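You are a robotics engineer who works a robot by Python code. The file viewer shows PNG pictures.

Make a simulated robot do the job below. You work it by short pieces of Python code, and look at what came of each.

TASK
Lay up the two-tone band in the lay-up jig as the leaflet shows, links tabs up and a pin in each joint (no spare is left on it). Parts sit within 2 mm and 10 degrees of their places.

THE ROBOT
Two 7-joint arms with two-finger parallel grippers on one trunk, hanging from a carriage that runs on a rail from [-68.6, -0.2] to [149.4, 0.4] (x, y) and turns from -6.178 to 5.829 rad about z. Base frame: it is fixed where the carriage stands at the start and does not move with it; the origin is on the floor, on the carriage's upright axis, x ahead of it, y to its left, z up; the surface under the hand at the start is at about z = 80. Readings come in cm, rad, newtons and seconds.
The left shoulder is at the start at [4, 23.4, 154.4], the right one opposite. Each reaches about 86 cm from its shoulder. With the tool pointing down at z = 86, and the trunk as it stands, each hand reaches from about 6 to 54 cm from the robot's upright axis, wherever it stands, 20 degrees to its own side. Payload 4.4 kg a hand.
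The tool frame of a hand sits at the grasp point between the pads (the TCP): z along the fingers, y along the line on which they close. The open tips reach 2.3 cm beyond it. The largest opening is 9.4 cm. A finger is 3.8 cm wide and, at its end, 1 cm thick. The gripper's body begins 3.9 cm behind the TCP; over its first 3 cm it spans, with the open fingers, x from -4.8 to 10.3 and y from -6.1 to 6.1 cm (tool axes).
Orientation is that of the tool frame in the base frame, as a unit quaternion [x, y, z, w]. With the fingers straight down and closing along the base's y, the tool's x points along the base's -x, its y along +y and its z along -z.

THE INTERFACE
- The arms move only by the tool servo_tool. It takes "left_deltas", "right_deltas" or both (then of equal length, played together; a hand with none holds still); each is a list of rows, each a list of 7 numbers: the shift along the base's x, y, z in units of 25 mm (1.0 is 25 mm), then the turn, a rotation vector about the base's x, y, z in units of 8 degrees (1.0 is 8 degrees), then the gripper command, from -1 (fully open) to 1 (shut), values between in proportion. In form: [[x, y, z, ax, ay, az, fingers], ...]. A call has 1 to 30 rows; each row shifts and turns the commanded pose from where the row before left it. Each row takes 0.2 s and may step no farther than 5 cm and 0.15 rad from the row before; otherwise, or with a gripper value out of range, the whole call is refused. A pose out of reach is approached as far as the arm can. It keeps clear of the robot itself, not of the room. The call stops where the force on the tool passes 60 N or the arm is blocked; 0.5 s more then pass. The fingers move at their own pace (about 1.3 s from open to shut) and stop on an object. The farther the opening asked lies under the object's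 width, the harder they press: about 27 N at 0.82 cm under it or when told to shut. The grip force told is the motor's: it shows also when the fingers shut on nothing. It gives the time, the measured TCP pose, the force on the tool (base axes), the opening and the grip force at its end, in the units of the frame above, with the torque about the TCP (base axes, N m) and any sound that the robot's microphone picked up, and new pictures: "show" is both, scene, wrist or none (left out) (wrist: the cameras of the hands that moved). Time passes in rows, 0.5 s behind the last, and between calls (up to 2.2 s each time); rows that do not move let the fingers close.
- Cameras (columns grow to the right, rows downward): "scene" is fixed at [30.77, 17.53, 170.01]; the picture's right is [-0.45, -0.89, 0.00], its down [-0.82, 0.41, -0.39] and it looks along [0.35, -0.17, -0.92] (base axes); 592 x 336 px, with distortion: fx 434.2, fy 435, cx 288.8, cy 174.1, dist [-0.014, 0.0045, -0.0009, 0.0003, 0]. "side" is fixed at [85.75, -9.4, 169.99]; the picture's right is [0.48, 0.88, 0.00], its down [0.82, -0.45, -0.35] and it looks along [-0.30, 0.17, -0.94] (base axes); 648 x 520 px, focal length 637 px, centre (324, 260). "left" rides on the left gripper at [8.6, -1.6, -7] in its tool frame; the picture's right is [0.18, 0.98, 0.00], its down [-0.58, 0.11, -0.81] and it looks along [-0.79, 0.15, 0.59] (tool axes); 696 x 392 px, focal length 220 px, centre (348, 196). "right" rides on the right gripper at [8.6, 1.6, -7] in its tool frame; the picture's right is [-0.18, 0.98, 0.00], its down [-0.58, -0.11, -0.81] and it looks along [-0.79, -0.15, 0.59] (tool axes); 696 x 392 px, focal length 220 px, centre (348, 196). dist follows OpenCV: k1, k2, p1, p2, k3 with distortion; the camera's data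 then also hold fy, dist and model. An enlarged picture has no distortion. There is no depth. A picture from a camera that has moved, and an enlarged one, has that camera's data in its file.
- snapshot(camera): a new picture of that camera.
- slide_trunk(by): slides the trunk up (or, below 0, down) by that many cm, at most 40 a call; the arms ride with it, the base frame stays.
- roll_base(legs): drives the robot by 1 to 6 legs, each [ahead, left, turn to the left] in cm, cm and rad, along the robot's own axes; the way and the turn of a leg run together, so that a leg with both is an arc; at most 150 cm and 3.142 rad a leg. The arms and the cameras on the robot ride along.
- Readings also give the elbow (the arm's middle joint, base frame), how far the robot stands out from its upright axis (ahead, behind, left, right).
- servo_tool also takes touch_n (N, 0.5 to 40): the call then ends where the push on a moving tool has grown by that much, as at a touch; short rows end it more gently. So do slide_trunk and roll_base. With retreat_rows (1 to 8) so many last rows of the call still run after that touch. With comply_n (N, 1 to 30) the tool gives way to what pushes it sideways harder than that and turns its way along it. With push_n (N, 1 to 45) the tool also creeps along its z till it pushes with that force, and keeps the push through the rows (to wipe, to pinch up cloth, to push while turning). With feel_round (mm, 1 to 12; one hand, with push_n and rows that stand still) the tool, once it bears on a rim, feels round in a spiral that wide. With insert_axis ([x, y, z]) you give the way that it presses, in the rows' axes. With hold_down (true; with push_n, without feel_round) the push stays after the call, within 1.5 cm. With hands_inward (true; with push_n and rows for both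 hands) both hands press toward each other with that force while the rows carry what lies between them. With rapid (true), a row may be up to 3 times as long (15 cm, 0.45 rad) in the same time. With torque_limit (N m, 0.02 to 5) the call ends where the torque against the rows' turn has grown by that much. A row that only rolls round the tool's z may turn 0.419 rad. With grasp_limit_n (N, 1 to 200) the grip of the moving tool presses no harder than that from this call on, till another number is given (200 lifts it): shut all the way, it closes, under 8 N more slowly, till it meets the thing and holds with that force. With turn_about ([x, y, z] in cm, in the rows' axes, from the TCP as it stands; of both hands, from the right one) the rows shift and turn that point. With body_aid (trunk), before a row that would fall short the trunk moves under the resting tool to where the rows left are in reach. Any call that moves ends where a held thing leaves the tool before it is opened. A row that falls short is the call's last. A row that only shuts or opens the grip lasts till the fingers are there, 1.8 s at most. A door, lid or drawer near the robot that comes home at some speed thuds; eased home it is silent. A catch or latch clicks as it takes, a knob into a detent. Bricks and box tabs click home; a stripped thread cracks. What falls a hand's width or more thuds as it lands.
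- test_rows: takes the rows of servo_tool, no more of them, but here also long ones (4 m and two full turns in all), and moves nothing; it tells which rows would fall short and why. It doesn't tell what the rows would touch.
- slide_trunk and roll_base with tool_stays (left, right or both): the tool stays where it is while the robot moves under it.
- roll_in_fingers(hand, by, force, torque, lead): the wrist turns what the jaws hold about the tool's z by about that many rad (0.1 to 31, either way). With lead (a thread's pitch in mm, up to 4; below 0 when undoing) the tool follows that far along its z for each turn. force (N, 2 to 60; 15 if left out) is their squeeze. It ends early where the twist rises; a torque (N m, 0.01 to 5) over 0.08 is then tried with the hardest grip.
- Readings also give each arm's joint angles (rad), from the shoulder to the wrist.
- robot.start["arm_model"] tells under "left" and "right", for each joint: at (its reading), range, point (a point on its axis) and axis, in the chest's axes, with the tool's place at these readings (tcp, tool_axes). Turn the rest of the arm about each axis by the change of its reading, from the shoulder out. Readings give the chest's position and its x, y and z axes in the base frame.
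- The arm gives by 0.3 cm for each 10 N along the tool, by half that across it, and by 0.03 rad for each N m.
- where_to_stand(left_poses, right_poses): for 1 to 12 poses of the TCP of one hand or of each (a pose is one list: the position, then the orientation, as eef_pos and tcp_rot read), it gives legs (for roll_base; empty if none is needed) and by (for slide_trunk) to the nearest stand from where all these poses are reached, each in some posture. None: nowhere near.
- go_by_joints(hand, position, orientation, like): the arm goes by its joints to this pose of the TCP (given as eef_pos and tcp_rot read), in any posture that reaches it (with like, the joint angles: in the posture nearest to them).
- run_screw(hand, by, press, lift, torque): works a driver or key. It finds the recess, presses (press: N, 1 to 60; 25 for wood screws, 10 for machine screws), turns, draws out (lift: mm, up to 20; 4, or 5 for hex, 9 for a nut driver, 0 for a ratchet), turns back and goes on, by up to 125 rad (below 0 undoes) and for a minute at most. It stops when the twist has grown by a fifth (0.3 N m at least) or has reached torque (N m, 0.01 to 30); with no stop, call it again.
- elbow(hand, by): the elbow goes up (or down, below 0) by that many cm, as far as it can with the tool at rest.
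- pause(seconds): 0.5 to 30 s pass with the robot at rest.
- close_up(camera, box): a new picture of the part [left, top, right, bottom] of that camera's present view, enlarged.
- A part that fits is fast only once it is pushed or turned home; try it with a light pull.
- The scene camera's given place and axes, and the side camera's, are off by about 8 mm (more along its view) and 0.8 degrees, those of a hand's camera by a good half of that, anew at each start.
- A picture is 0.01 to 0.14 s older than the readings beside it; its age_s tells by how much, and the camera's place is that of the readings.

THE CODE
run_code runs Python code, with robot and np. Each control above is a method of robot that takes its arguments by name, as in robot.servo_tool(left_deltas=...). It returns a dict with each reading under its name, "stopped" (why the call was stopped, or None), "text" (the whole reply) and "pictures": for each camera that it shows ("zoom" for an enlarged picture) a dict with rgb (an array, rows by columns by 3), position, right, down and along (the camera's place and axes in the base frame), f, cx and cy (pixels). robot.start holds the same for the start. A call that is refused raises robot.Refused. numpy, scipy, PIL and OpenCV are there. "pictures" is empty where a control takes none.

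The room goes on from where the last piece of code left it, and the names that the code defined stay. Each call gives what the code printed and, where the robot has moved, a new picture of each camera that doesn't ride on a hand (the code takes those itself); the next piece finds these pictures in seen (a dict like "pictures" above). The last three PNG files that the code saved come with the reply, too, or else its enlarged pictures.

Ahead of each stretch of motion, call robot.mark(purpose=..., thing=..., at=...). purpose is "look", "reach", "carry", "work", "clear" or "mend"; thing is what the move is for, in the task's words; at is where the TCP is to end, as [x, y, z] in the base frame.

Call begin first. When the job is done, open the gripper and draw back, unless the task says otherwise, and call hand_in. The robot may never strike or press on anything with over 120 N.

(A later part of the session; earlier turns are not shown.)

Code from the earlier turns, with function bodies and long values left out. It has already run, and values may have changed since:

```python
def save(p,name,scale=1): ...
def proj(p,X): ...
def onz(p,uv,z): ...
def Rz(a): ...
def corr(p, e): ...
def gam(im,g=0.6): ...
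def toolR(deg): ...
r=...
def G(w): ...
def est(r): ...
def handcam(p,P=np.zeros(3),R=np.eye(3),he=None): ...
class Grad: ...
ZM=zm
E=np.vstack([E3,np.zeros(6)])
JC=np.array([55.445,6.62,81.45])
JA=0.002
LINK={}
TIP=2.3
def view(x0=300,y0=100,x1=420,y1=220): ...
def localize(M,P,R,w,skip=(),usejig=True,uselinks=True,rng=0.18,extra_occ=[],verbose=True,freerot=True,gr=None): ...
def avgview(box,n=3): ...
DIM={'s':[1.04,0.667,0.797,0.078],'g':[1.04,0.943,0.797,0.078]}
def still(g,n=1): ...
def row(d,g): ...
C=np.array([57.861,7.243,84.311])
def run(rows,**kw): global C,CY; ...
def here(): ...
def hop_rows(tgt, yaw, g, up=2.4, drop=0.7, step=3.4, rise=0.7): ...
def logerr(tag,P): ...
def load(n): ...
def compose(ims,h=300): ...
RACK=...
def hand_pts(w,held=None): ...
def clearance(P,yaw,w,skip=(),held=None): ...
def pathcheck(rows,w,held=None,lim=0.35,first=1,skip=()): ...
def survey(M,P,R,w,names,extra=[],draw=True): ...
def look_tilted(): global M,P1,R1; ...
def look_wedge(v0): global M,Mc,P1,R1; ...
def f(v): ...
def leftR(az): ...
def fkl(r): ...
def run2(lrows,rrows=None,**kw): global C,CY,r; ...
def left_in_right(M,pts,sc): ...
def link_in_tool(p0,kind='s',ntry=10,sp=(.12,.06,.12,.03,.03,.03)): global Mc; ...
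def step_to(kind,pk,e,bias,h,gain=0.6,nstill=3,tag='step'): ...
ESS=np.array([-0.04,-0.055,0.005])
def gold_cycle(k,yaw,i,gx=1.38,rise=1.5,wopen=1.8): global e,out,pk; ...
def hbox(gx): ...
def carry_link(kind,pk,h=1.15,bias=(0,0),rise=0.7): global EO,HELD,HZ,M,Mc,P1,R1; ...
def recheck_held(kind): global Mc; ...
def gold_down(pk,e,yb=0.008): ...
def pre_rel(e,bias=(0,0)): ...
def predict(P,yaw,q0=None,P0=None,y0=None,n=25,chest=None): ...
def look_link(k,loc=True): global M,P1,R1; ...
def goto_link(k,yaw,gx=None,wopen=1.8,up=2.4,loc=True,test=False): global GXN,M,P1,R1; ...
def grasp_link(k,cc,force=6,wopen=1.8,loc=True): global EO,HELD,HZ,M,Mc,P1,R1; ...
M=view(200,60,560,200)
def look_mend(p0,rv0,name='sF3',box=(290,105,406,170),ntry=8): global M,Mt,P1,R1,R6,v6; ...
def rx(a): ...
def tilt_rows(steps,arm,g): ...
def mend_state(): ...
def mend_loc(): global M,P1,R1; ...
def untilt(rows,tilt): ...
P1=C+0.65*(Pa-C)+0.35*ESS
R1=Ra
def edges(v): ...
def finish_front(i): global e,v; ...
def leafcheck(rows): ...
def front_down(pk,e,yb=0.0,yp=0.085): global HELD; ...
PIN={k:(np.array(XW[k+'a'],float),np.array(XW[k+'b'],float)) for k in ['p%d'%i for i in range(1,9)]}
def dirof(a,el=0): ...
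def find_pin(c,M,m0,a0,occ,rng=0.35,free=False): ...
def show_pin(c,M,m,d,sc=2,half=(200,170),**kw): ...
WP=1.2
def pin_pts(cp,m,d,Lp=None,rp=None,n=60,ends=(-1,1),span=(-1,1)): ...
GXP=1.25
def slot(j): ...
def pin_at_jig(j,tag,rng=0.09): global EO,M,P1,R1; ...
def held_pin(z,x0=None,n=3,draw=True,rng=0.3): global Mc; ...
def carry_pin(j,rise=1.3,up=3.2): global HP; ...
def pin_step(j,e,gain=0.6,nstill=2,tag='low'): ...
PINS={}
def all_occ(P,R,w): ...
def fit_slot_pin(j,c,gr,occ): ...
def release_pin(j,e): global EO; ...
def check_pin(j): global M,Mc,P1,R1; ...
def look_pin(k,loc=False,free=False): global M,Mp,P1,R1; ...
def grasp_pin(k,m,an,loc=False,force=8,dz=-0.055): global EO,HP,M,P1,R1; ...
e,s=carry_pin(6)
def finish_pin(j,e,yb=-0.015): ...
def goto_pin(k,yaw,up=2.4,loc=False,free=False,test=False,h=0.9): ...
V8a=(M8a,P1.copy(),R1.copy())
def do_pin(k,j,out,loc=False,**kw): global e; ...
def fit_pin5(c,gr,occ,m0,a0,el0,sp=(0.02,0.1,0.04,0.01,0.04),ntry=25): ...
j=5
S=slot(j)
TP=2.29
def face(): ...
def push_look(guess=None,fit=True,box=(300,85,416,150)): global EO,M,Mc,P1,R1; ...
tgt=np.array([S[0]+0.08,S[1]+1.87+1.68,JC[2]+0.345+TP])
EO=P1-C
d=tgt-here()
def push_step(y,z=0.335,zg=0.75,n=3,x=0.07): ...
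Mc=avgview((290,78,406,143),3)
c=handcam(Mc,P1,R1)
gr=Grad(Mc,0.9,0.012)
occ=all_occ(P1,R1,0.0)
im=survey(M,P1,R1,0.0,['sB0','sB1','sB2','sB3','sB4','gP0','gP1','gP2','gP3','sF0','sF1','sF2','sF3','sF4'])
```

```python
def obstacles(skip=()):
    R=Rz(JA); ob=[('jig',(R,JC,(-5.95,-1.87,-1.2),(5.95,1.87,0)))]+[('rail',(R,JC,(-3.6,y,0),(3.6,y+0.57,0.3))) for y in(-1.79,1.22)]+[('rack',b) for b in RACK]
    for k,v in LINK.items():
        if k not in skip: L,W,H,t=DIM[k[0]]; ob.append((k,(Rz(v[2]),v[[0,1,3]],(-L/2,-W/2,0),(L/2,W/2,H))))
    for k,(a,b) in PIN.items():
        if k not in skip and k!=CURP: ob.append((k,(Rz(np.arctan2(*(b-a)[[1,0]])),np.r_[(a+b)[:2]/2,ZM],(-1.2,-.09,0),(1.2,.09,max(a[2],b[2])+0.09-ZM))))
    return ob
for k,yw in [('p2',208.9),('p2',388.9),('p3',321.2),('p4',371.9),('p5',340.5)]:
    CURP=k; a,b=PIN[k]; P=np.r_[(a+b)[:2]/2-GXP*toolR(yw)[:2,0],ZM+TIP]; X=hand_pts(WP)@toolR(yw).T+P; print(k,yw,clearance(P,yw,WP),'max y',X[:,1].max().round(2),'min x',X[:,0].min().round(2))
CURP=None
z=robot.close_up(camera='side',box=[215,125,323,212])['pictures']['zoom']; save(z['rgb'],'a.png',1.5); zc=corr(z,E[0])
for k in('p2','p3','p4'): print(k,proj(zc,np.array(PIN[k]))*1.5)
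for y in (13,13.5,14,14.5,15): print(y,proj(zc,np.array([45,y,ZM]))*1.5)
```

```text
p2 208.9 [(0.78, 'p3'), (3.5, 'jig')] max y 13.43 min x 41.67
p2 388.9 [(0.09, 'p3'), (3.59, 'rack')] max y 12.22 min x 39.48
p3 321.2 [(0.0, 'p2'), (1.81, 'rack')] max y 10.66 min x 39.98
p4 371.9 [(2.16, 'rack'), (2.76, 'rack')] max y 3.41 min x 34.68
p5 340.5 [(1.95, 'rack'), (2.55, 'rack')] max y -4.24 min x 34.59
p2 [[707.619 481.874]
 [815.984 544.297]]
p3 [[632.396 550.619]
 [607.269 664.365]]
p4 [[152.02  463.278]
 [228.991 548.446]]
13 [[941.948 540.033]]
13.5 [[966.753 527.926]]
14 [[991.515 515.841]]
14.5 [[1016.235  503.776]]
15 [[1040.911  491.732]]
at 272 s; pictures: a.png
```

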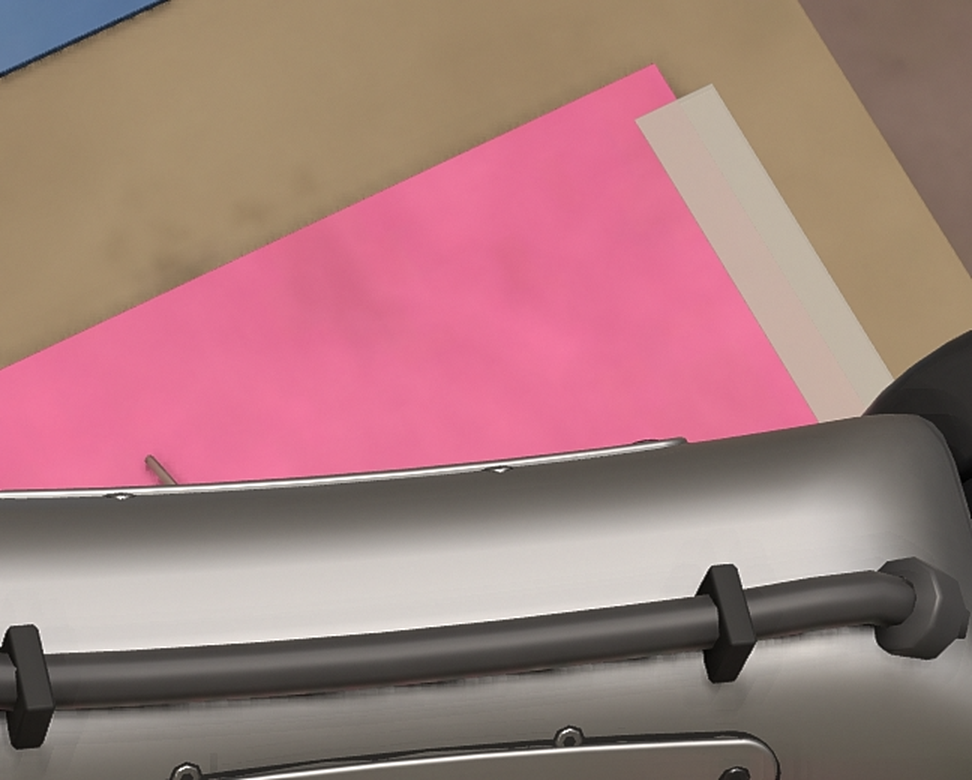

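```python
def goto_pin(k,yaw,up=2.4,loc=False,test=False,h=0.9,first=None,rise=0.7):
    global CURP
    CURP=k; a,b=PIN[k]; tgt=np.r_[(a+b)[:2]/2-GXP*toolR(yaw)[:2,0],ZM+h+TIP]
    f=np.zeros(3) if first is None else np.array(first)
    rows=hop_rows(tgt-f,yaw,G(WP),up=up,rise=rise); rows[0][:3]=list(np.array(rows[0][:3])+f/2.5)
    pathcheck(rows,WP); print('leaflet',leafcheck(rows)); assert leafcheck(rows)>1.0
    if test: print(robot.test_rows(right_deltas=rows[:30])['text'],predict(tgt,yaw)); return
    robot.mark(purpose='reach',thing='pin',at=[float(tgt[0]),float(tgt[1]),ZM+TIP])
    run(rows); return look_pin(k,loc)
EO=ESS.copy()
goto_pin('p2',208.9,first=[0,0.3,0],rise=0.95,up=2.6,test=True)
out=goto_pin('p2',208.9,first=[0,0.3,0],rise=0.95,up=2.6,loc=True)
```

```text
path rows 11 least clearance (0.53, 'sF3', np.float64(1.0))
leaflet 20.578311164092998
every row is in reach (array([-0.44,  0.21,  0.14,  1.88,  0.25, -1.47,  0.67]), array([ 31., -18., 106.]), np.float64(13.4))
path rows 11 least clearance (0.53, 'sF3', np.float64(1.0))
leaflet 20.578311164092998
t 274.5  w 1.19 F [-0.8  0.8  0.3] elb [ 32. -19. 106.] leaf 13 q7 0.684
loc n 613 shift [ 0.25  -0.007 -0.055] rot(deg) [ 0.043  0.015 -0.041] score 0.73
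err vs command pre [ 0.184 -0.047 -0.048]
pin [43.144 10.352 80.346] map [43.053 10.432] yaw 208.7 tool 208.8 score 0.83 in tool [ 1.409 -0.017  3.061] 
 reading-cmd [-0.085  0.048  0.004] size says pin higher by -0.104 (0.87)
at 274 s; pictures: scene, side, a.png
```

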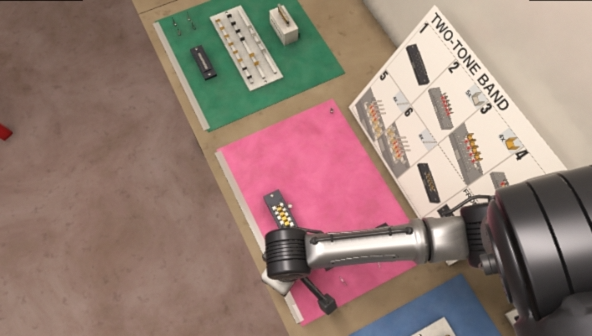

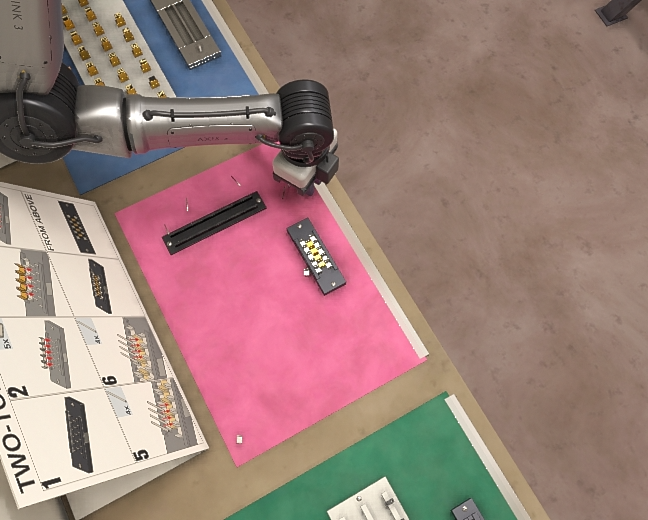

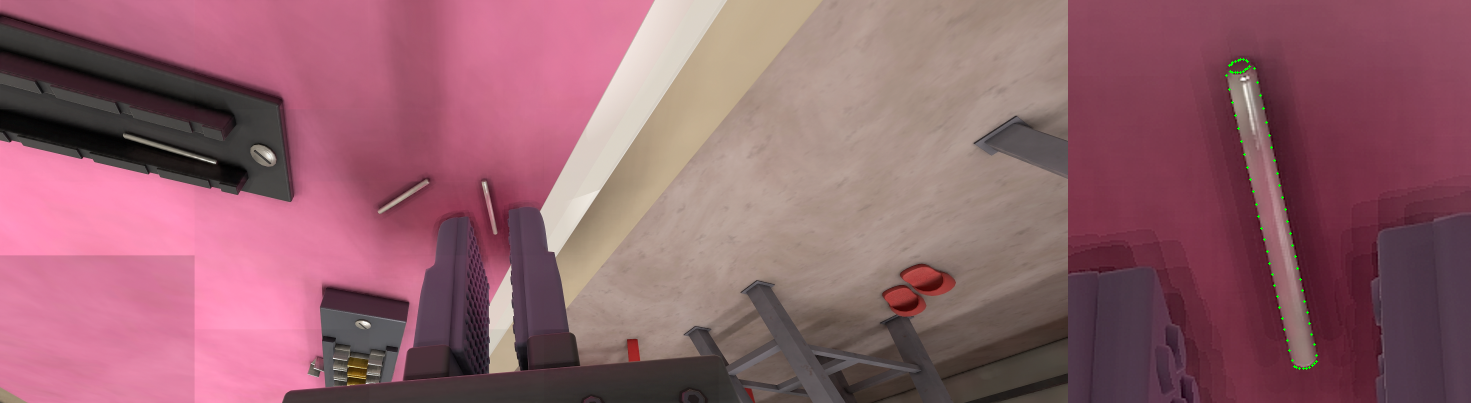

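```python
ZPIN=84.61
def do_pin(k,j,out,loc=False,yb=0.012,**kw):
    global e
    m,an,s=out; assert s>0.7
    grasp_pin(k,m,an,loc=loc); ims=[load('b.png')]; e,s=carry_pin(j,**kw); ims.append(load('b.png'))
    if s>0.68 and r['right_width']<0.25 and max(abs(e[0]),abs(e[1]))<0.25:
        s=finish_pin(j,e,yb=yb); ims.append(load('b.png'))
    else: print('HALT')
    compose(ims,400)
def finish_pin(j,e,yb=0.012):
    B=np.array([0,yb,0])
    e=pin_step(j,e-B)
    for t in range(2):
        if abs(e[0])<0.04 and abs(e[1]-yb)<0.035 and P1[2]<ZPIN+0.05: break
        e=pin_step(j,e-B,gain=0.55,tag='trim')
    if abs(e[0])<0.055 and abs(e[1]-yb)<0.05: return release_pin(j,e-B)
    print('NOT RELEASED'); return 0
out=look_pin('p2',False); do_pin('p2',4,out)
```

```text
pin [42.935 10.369 80.346] map [43.053 10.432] yaw 208.7 tool 208.9 score 0.84 in tool [ 1.368 -0.025  3.116] 
 reading-cmd [-0.085  0.048  0.004] size says pin higher by -0.046 (0.87)
t 276.2  w 0.09 F [0.1 0.3 0.2] elb [ 31. -18. 106.] leaf 14 q7 0.679
pin z in tool 2.2 by reading 2.23 width 0.09 grip 27.0
held pin [1.25  0.012 2.2  ] score 0.82
path rows 11 least clearance (0.35, 'gP1', np.float64(11.0))
t 278.8  w 0.08 F [ 0.2  0.4 -0.7] elb [ 47. -21. 114.] leaf 15 q7 -0.22
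held pin [1.256 0.016 2.2  ] score 0.83
pin moved in the fingers by [0.006 0.004 0.   ]
loc n 4502 shift [-0.005  0.084  0.074] rot(deg) [ 0.01  -0.008 -0.   ] score 0.69
err vs command hover [-0.045  0.029  0.079]
hover tcp [55.779  7.925 84.974] yaw -0.28 tilt [-0.15  0.17] pin rel slot [0.009 0.055 1.321]
t 279.7  w 0.08 F [-0.2 -0.2 -0.2] elb [ 47. -21. 113.] leaf 15 q7 -0.222
loc n 4434 shift [-0.036 -0.028 -0.01 ] rot(deg) [ 0.009 -0.021 -0.031] score 0.68
err vs command low [-0.081  0.001  0.07 ]
low tcp [55.737  7.871 84.6  ] yaw -0.31 tilt [-0.14  0.17] pin rel slot [-0.033  0.001  0.947]
t 280.6  w 1.17 F [0.1 0.1 0.4] elb [ 47. -21. 113.] leaf 15 q7 -0.222
loc n 4478 shift [-0.017 -0.013 -0.042] rot(deg) [ 0.011 -0.016 -0.025] score 0.66
slot 4 offset mm [-0.26  0.4 ] yaw -0.3 score 0.87 visible 116 end pts 23
at 281 s; pictures: scene, side, c.png
```

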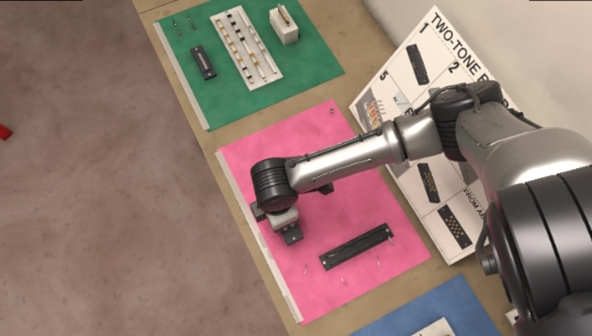

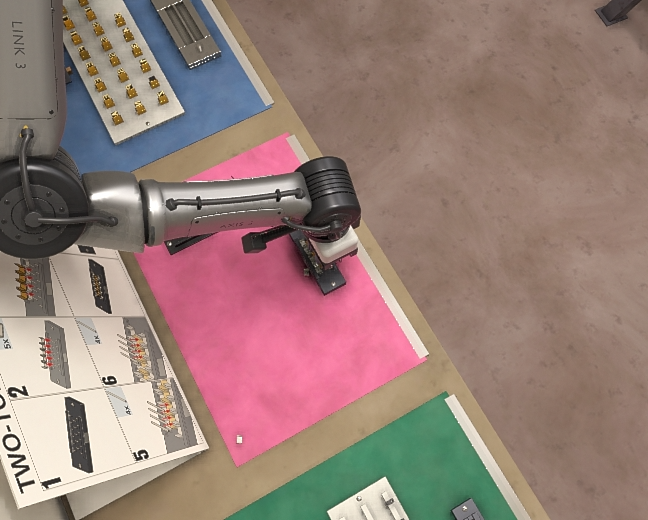

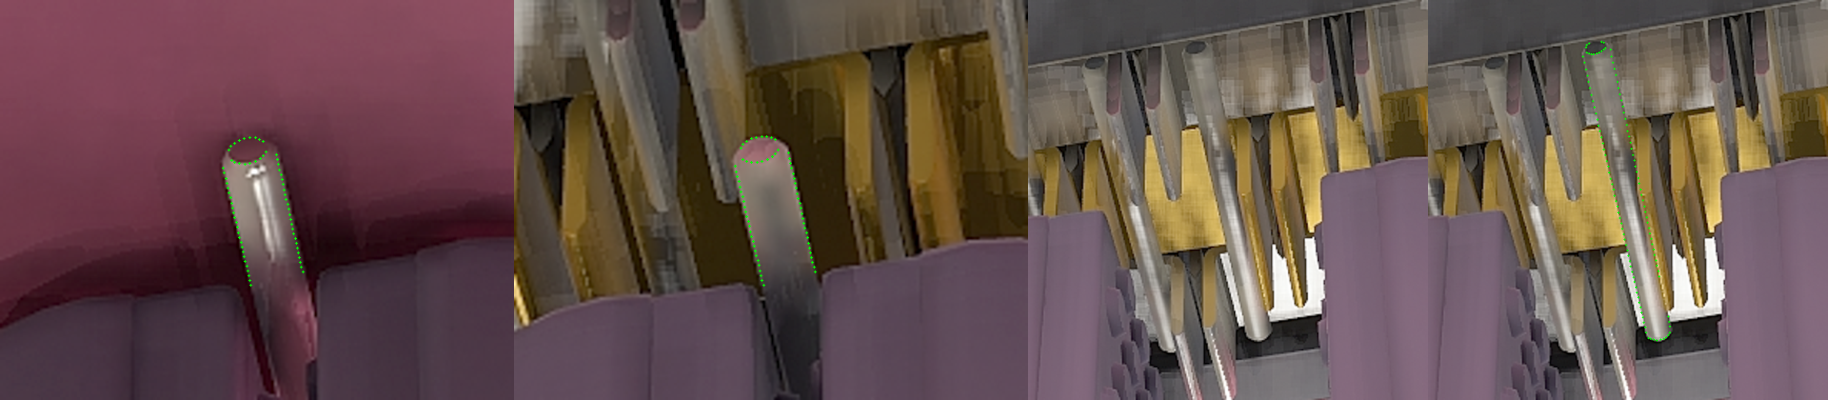

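```python
out=goto_pin('p3',321.2,up=2.0)
```

```text
path rows 10 least clearance (0.73, 'gP0', np.float64(1.0))
leaflet 17.755662510227204
t 283.1  w 1.17 F [ 0.8  1.1 -0.2] elb [ 48. -21. 114.] leaf 15 q7 -0.661
pin [43.499  7.329 80.346] map [43.492  7.377] yaw 321.2 tool 321.1 score 0.83 in tool [1.317 0.016 3.133] 
 reading-cmd [-0.119  0.008  0.062] size says pin higher by -0.097 (0.88)
at 283 s; pictures: scene, side, a.png
```

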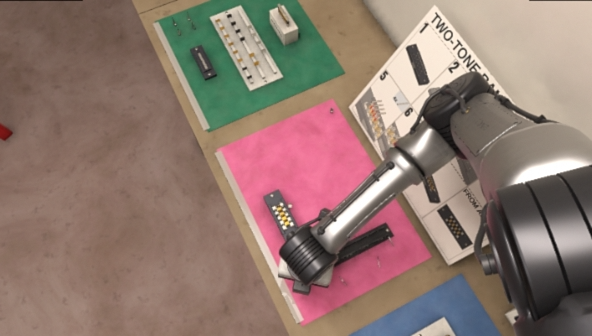

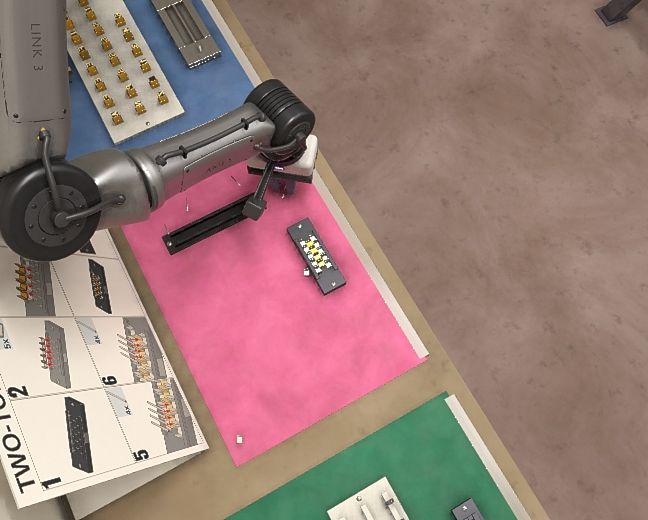

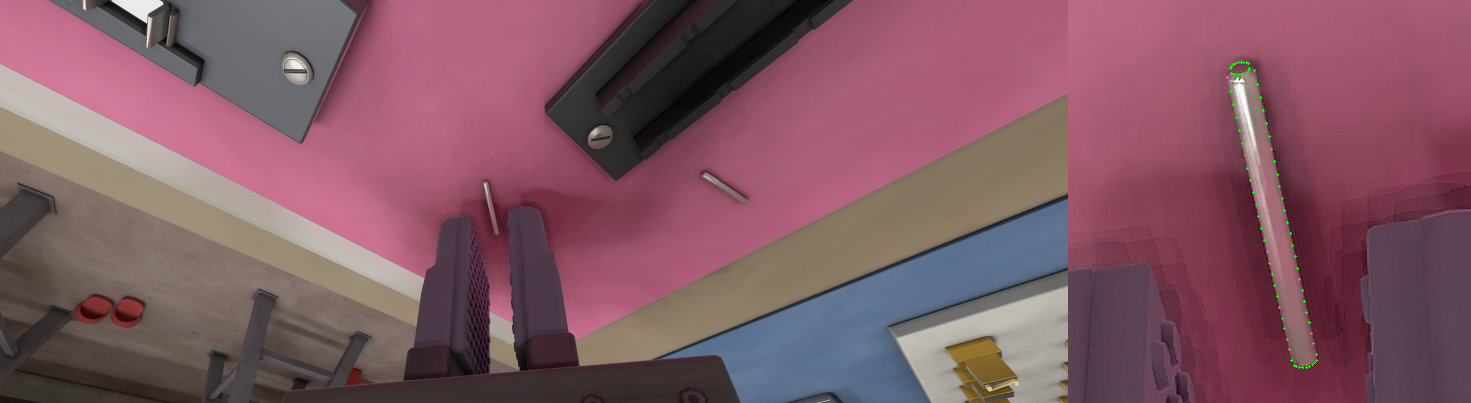

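```python
def do_pin(k,j,out,loc=False,yb=0.012,dz=-0.055,**kw):
    global e
    m,an,s=out; assert s>0.7
    grasp_pin(k,m,an,loc=loc,dz=dz); ims=[load('b.png')]; e,s=carry_pin(j,**kw); ims.append(load('b.png'))
    if s>0.68 and r['right_width']<0.25 and max(abs(e[0]),abs(e[1]))<0.25:
        s=finish_pin(j,e,yb=yb); ims.append(load('b.png'))
    else: print('HALT')
    compose(ims,400)
do_pin('p3',3,out,dz=-0.08)
```

```text
t 285.5  w 0.1 F [ 0.   0.  -0.1] elb [ 47. -21. 113.] leaf 15 q7 -0.672
pin z in tool 2.2 by reading 2.23 width 0.1 grip 6.3
held pin [1.26  0.017 2.2  ] score 0.84
path rows 10 least clearance (0.35, 'gP0', np.float64(10.0))
t 287.9  w 0.08 F [ 0.8 -0.3 -0.1] elb [ 47. -21. 114.] leaf 15 q7 -0.216
held pin [1.265 0.016 2.2  ] score 0.86
pin moved in the fingers by [ 0.005 -0.001  0.   ]
loc n 4581 shift [ 0.001 -0.03   0.055] rot(deg) [ 0.002 -0.022  0.02 ] score 0.69
err vs command hover [-0.039 -0.085  0.06 ]
hover tcp [55.199  7.819 84.955] yaw -0.09 tilt [-0.14  0.33] pin rel slot [ 0.024 -0.052  1.298]
t 288.7  w 0.08 F [-0.2 -0.1 -0. ] elb [ 47. -21. 113.] leaf 15 q7 -0.22
loc n 4392 shift [ 0.018  0.101 -0.001] rot(deg) [0.012 0.005 0.01 ] score 0.67
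err vs command low [-0.021  0.016  0.058]
low tcp [55.203  7.959 84.609] yaw -0.02 tilt [-0.09  0.25] pin rel slot [0.032 0.085 0.953]
t 289.4  w 0.08 F [-0.1  0.  -0.6] elb [ 47. -21. 114.] leaf 15 q7 -0.22
loc n 4445 shift [-0.031 -0.064 -0.003] rot(deg) [ 0.002 -0.011  0.015] score 0.68
err vs command trim [-0.051 -0.048  0.056]
trim tcp [55.155  7.855 84.607] yaw -0.02 tilt [-0.15  0.33] pin rel slot [-0.019 -0.016  0.95 ]
t 290.3  w 1.15 F [0.1 0.6 0.2] elb [ 47. -21. 114.] leaf 15 q7 -0.22
loc n 4228 shift [-0.016 -0.009 -0.031] rot(deg) [ 0.001 -0.034  0.018] score 0.67
slot 3 offset mm [-0.16  0.5 ] yaw 0.1 score 0.84 visible 100 end pts 22
at 290 s; pictures: scene, side, c.png
```

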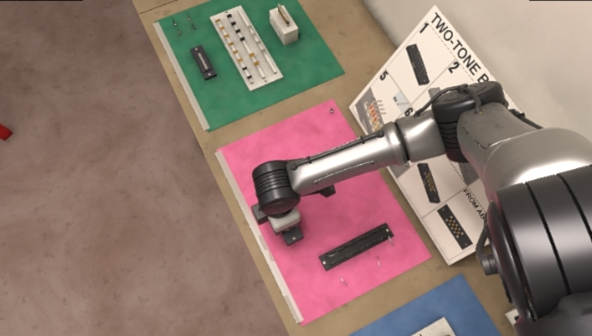

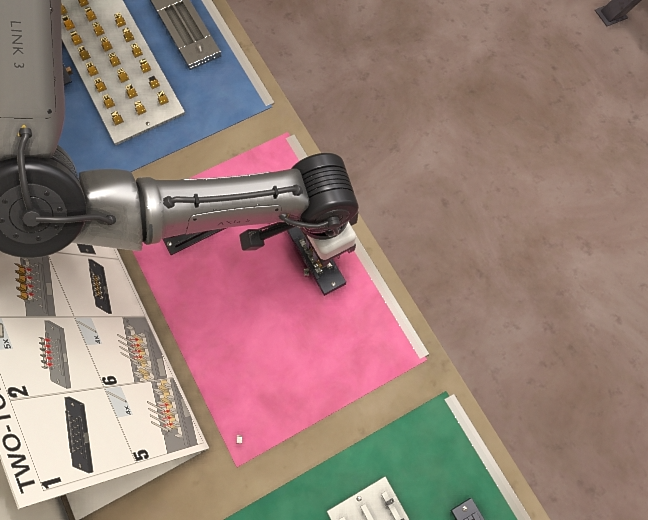

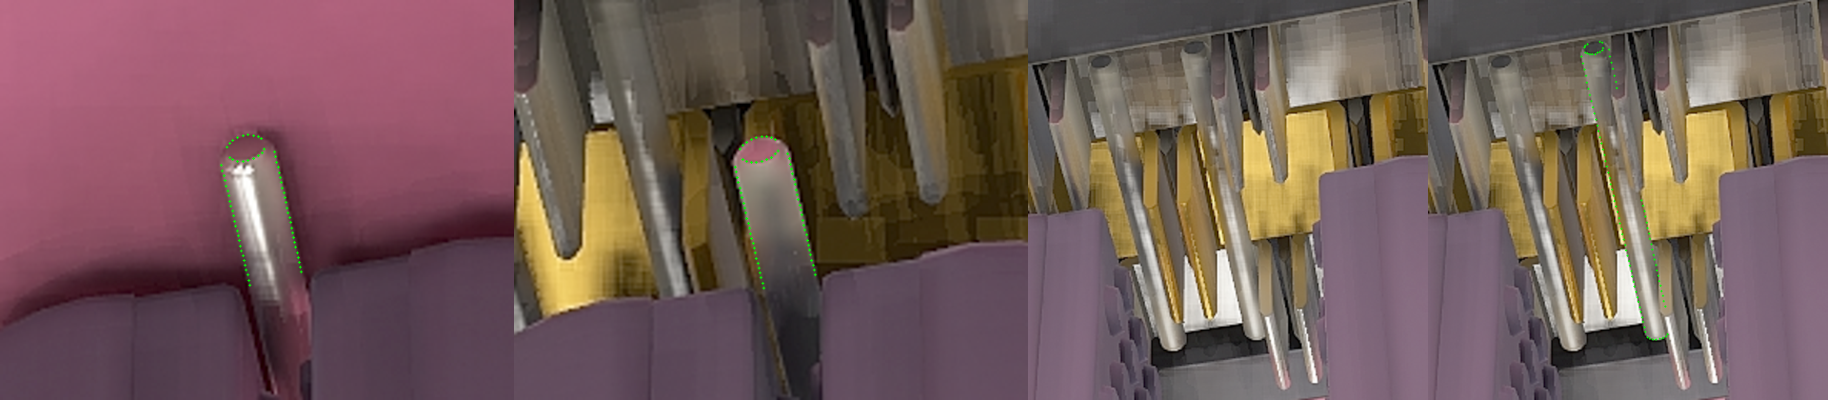

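```python
goto_pin('p4',371.9,up=2.2,test=True)
out=goto_pin('p4',371.9,up=2.2)
```

```text
path rows 16 least clearance (0.73, 'gP0', np.float64(1.0))
leaflet 15.544262538661817
every row is in reach (array([-0.51,  0.9 , -0.65,  2.04,  0.28, -1.08, -1.21]), array([ 51., -22., 118.]), np.float64(14.3))
path rows 16 least clearance (0.73, 'gP0', np.float64(1.0))
leaflet 15.544262538661817
t 293.8  w 1.15 F [-0.3  0.2  0.1] elb [ 51. -22. 118.] leaf 16 q7 -1.206
pin [38.08   1.629 80.346] map [38.105  1.633] yaw 11.7 tool 11.9 score 0.78 in tool [ 1.241 -0.006  3.141] 
 reading-cmd [-0.091 -0.009  0.07 ] size says pin higher by -0.115 (0.83)
at 294 s; pictures: scene, side, a.png
```

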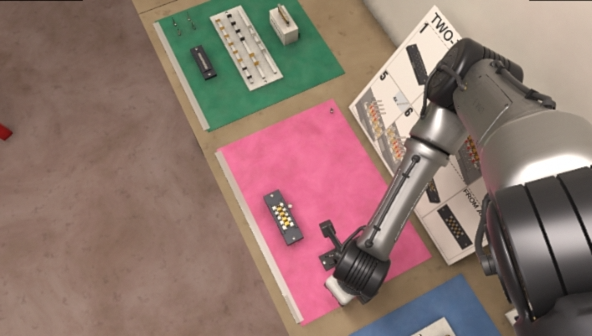

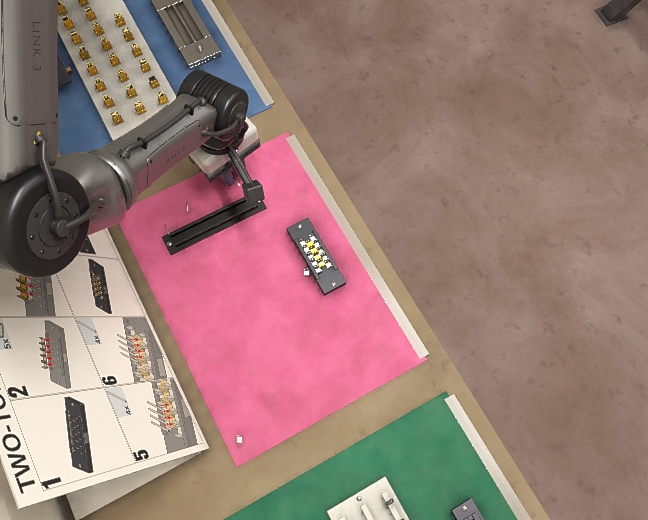

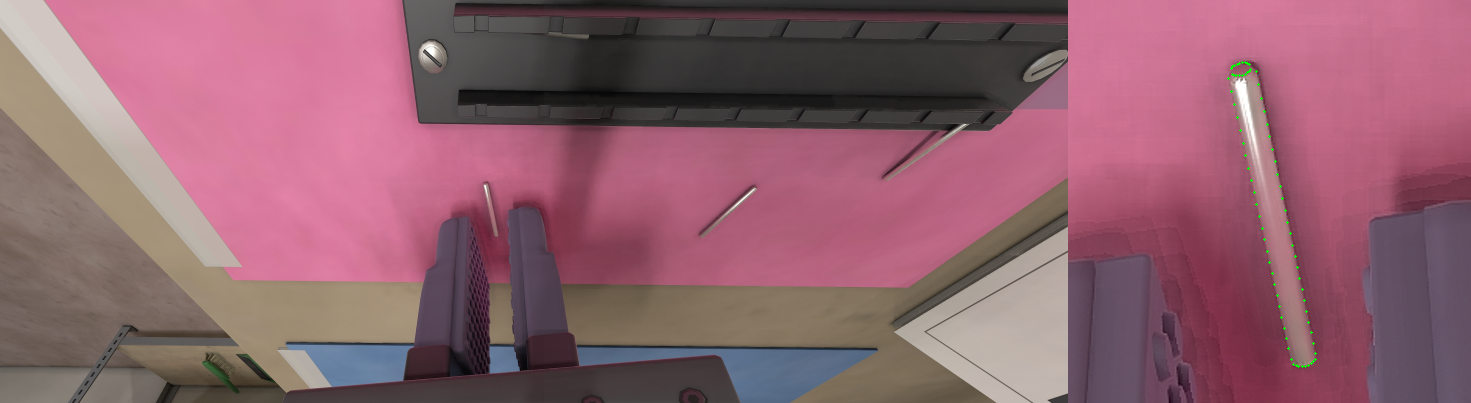

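```python
M8b=avgview((565,65,681,130),3); V8b=(M8b,P1.copy(),R1.copy())
do_pin('p4',2,out,dz=-0.085,yb=0.003)
```

```text
t 296.4  w 0.07 F [ 0.1 -0.2  0.3] elb [ 50. -22. 117.] leaf 16 q7 -1.213
pin z in tool 2.2 by reading 2.18 width 0.07 grip 26.9
held pin [1.238 0.006 2.2  ] score 0.77
path rows 16 least clearance (0.35, 'gP0', np.float64(16.0))
t 299.9  w 0.06 F [-0.7  0.7 -0.3] elb [ 47. -21. 113.] leaf 14 q7 -0.202
held pin [1.237 0.011 2.2  ] score 0.86
pin moved in the fingers by [-0.001  0.005  0.   ]
loc n 4215 shift [-0.005 -0.03   0.102] rot(deg) [ 0.021 -0.013  0.038] score 0.67
err vs command hover [-0.045 -0.085  0.107]
hover tcp [54.576  7.796 85.002] yaw -0.08 tilt [ 0.18 -0.14] pin rel slot [ 0.026 -0.064  1.355]
t 300.8  w 0.06 F [-0.1  0.1  0. ] elb [ 46. -21. 113.] leaf 14 q7 -0.206
loc n 4084 shift [-0.048  0.043 -0.033] rot(deg) [ 0.025 -0.033  0.06 ] score 0.67
err vs command low [-0.093 -0.042  0.074]
low tcp [54.512  7.88  84.577] yaw -0.06 tilt [ 0.2  -0.14] pin rel slot [-0.037  0.02   0.93 ]
t 301.7  w 1.15 F [0.5 0.3 0. ] elb [ 46. -21. 113.] leaf 15 q7 -0.206
loc n 4205 shift [-0.013 -0.011 -0.037] rot(deg) [ 0.007  0.039 -0.085] score 0.64
slot 2 offset mm [-0.29  0.33] yaw 0.0 score 0.86 visible 100 end pts 23
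at 302 s; pictures: scene, side, c.png
```

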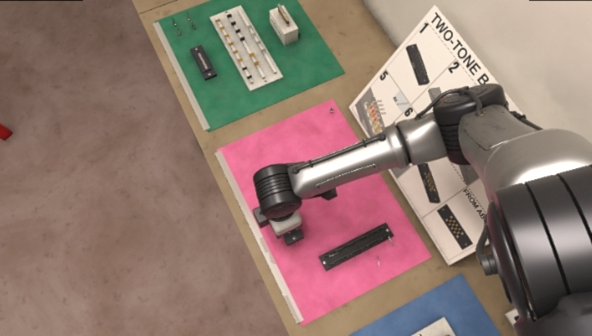

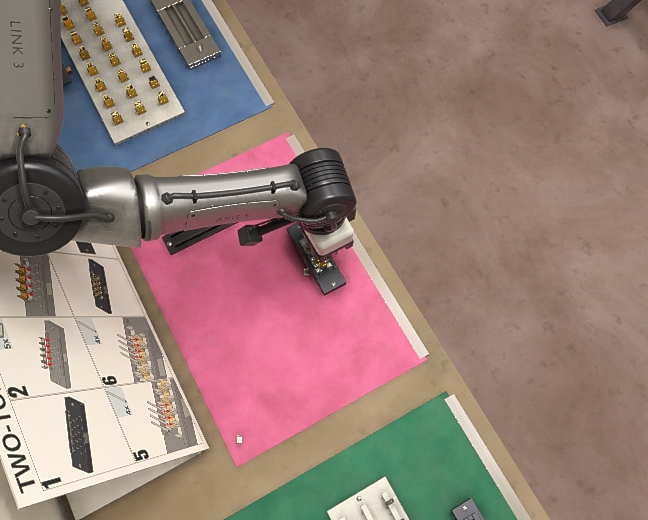

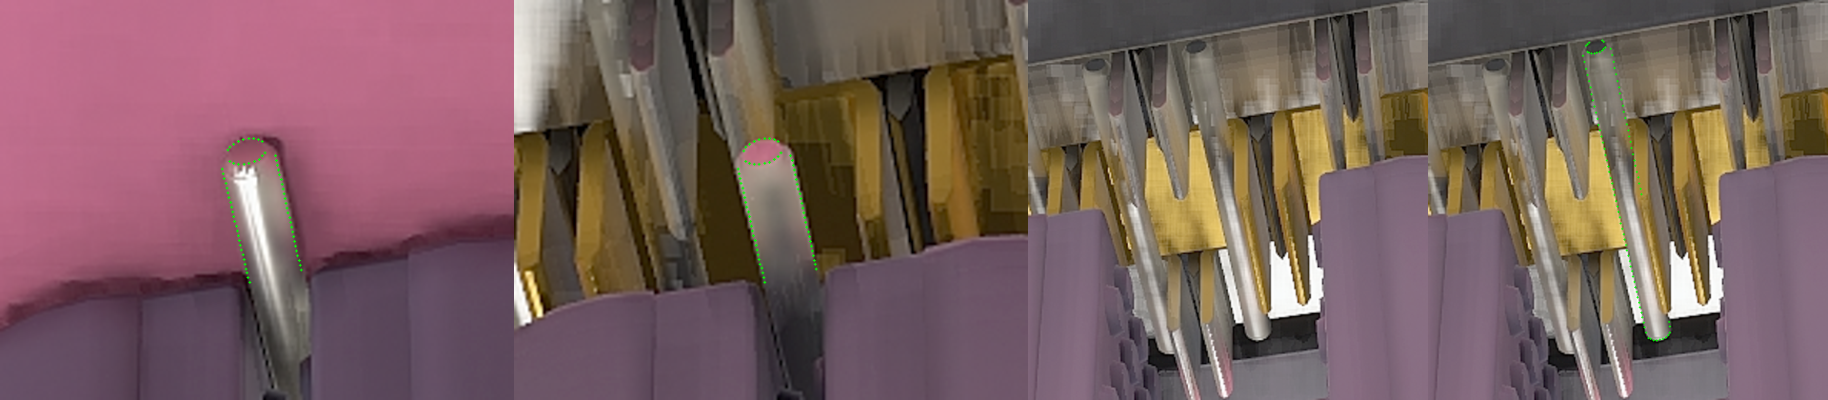

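```python
goto_pin('p5',340.5,up=2.2,test=True)
out=goto_pin('p5',340.5,up=2.2)
```

```text
path rows 12 least clearance (0.71, 'gP0', np.float64(1.0))
leaflet 6.772944083365992
every row is in reach (array([-0.85,  0.83, -0.39,  2.05,  0.2 , -0.96, -0.79]), array([ 47., -29., 121.]), np.float64(11.4))
path rows 12 least clearance (0.71, 'gP0', np.float64(1.0))
leaflet 6.772944083365992
t 304.5  w 1.15 F [-0.2  0.2  0.2] elb [ 47. -29. 121.] leaf 11 q7 -0.792
pin [38.125 -6.928 80.346] map [38.123 -6.872] yaw 340.4 tool 340.3 score 0.83 in tool [1.295 0.047 3.127] 
 reading-cmd [-0.098  0.029  0.031] size says pin higher by -0.116 (0.88)
at 304 s; pictures: scene, side, a.png
```

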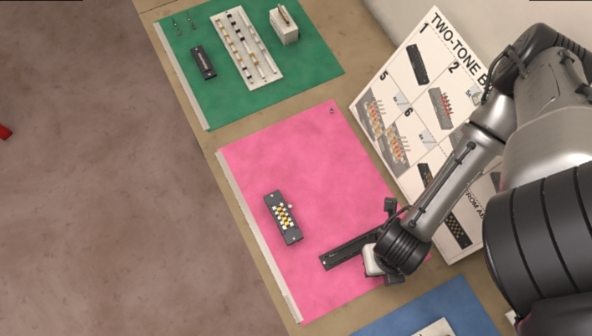

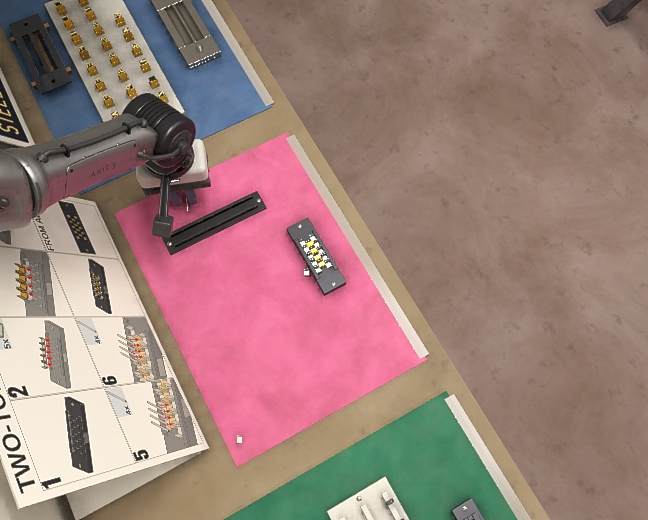

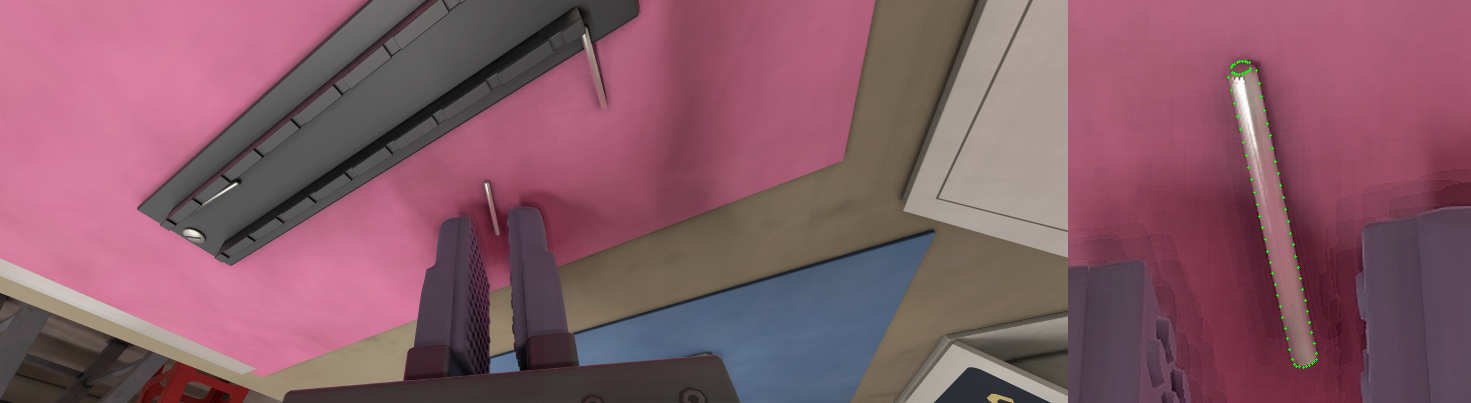

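```python
M8c=avgview((360,12,476,77),3); V8c=(M8c,P1+[0,0,0.06],R1.copy())
do_pin('p5',1,out,dz=-0.085,yb=0.003)
```

```text
t 306.9  w 0.09 F [-0.1  0.1  0.2] elb [ 47. -29. 120.] leaf 11 q7 -0.801
pin z in tool 2.2 by reading 2.19 width 0.09 grip 11.6
held pin [1.223 0.017 2.2  ] score 0.80
path rows 12 least clearance (0.35, 'gP0', np.float64(12.0))
t 309.6  w 0.12 F [-0.4  0.  -0.1] elb [ 46. -22. 113.] leaf 14 q7 -0.201
held pin [1.228 0.015 2.2  ] score 0.88
pin moved in the fingers by [ 0.005 -0.002  0.   ]
loc n 4170 shift [ 0.032  0.011 -0.002] rot(deg) [ 0.031  0.007 -0.09 ] score 0.67
err vs command hover [-0.008 -0.044  0.003]
hover tcp [54.015  7.822 84.898] yaw -0.04 tilt [-0.01  0.03] pin rel slot [ 0.063 -0.023  1.247]
t 310.5  w 0.12 F [-0.3 -0.3 -0.5] elb [ 46. -22. 113.] leaf 14 q7 -0.204
loc n 4021 shift [ 0.006 -0.005  0.024] rot(deg) [ 0.005 -0.014 -0.009] score 0.66
err vs command low [-0.002 -0.049  0.027]
low tcp [53.982  7.832 84.634] yaw 0.04 tilt [0.01 0.17] pin rel slot [ 0.034 -0.007  0.98 ]
t 311.4  w 1.23 F [ 0.2 -0.2  0.3] elb [ 46. -22. 113.] leaf 14 q7 -0.204
loc n 3992 shift [ 0.018  0.003 -0.003] rot(deg) [ 0.006 -0.011 -0.028] score 0.67
slot 1 offset mm [0.24 0.53] yaw 1.1 score 0.86 visible 98 end pts 21
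at 311 s; pictures: scene, side, c.png
```

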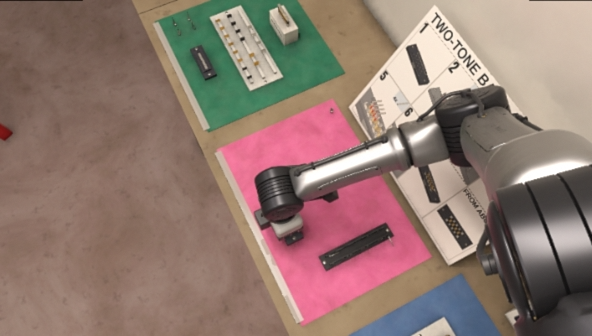

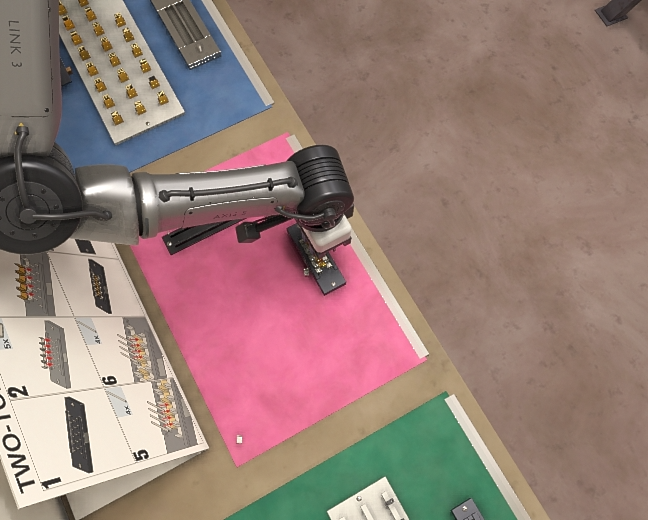

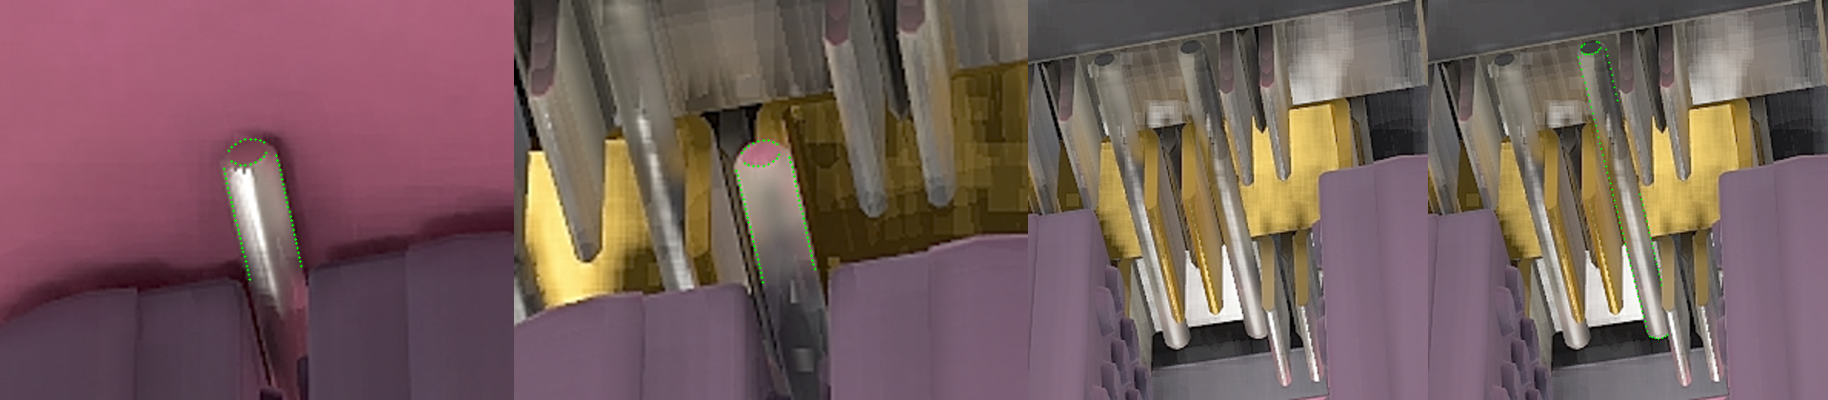

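```python
VS=[V8a,V8b,V8c]; CS=[handcam(*V) for V in VS]
save(np.vstack([gam(V[0]['rgb'],0.6) for V in VS]),'a.png',1.4)
for c in CS: print(proj(c,np.array(PIN['p8'])).round(0).tolist())
```

```text
[[471.0, 219.0], [321.0, 208.0]]
[[154.0, 318.0], [474.0, 98.0]]
[[352.0, 378.0], [279.0, 98.0]]
at 311 s; pictures: a.png
```

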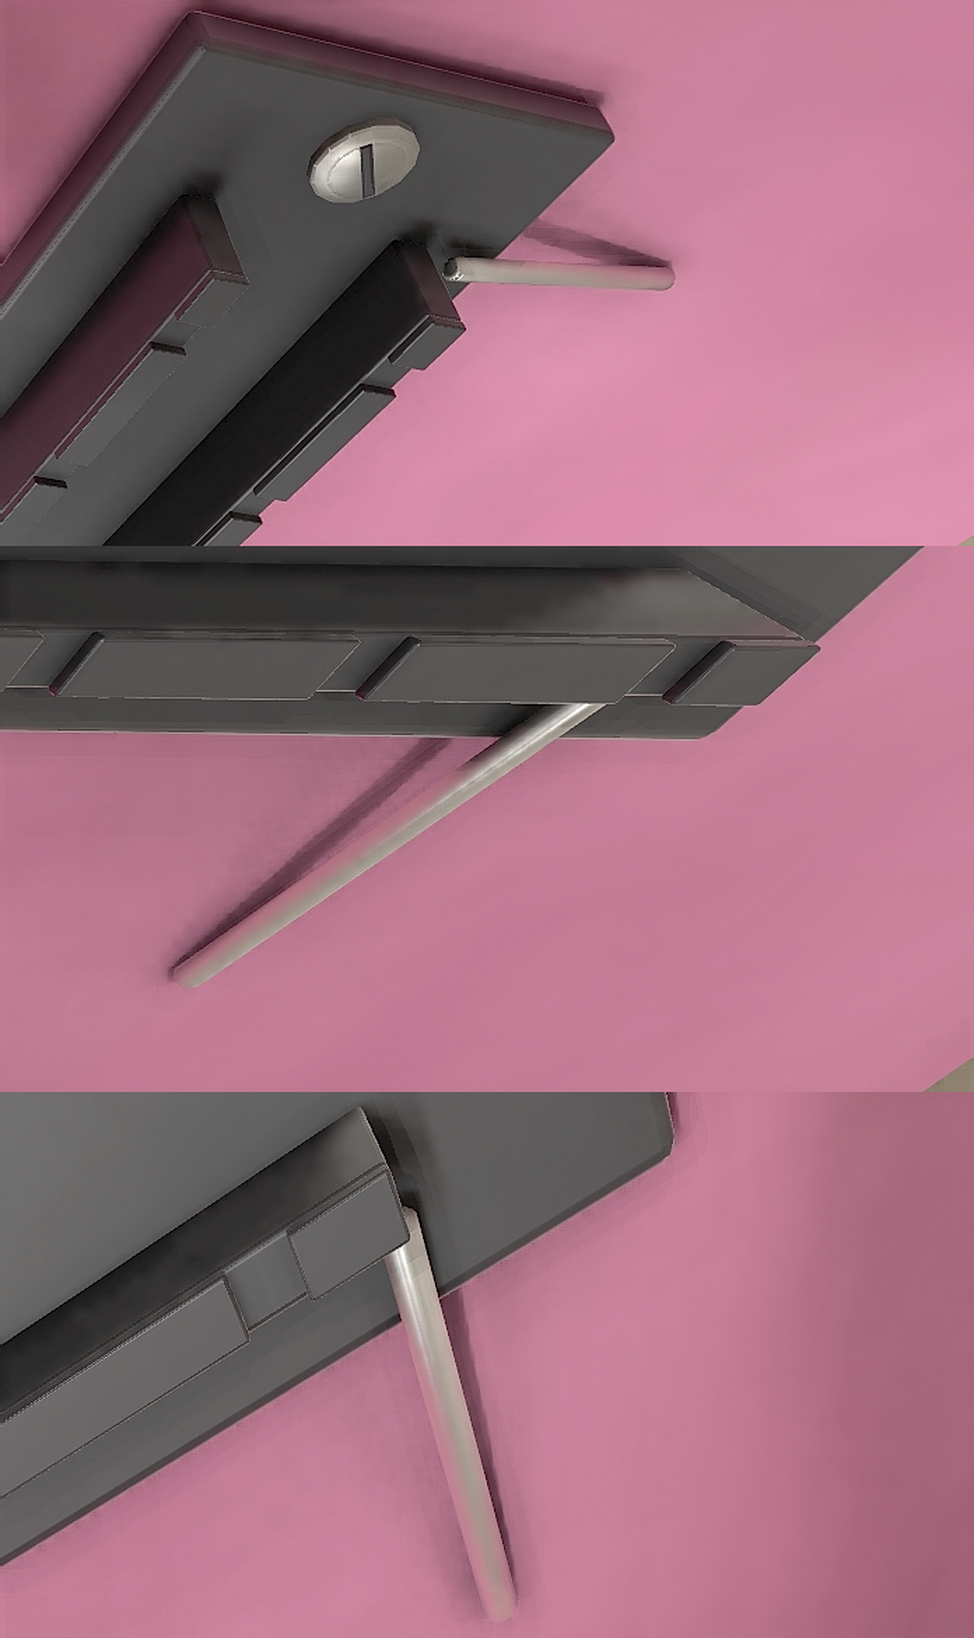

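```python
def tri2(obs):
    A=np.zeros((3,3)); b=np.zeros(3); Rs=[]
    for i,uv in obs:
        c=CS[i]; p=onz(c,np.array(uv,float)/1.4,80.0).ravel(); d=p-c['position']; d/=np.linalg.norm(d); Q=np.eye(3)-np.outer(d,d); A+=Q; b+=Q@c['position']; Rs.append((Q,c['position']))
    x=np.linalg.solve(A,b); return x.round(3),[round(float(np.linalg.norm(Q@(x-o))),3) for Q,o in Rs]
print('low',tri2([(0,(668,279)),(1,(187,429)),(2,(499,514))]))
for i,uv in [(0,(668,279)),(1,(187,429)),(2,(499,514))]: print(onz(CS[i],np.array(uv)/1.4,ZM+0.087))
print('high',tri2([(0,(451,269)),(2,(405,123))]))
print('base corner',tri2([(0,(612,140)),(1,(706,191)),(2,(668,60))]))
print('rail corner',tri2([(0,(465,327)),(1,(760,158)),(2,(410,146))]))
for uv in [(2,472),(440,205),(668,60)]: print('base edge',onz(CS[2],np.array(uv)/1.4,80.7))
```

```text
low (array([ 39.528, -11.351,  80.243]), [0.038, 0.027, 0.013])
[ 39.6   -11.423  80.348]
[ 39.628 -11.194  80.348]
[ 39.596 -11.338  80.348]
high (array([ 41.789, -11.44 ,  80.817]), [0.012, 0.012])
base corner (array([ 41.297, -12.577,  80.524]), [0.005, 0.013, 0.009])
rail corner (array([ 41.918, -11.417,  81.425]), [0.005, 0.015, 0.01])
base edge [41.343 -9.126 80.7  ]
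base edge [ 41.338 -11.492  80.7  ]
base edge [ 41.358 -12.549  80.7  ]
at 311 s; pictures: none, as the robot has not moved
```

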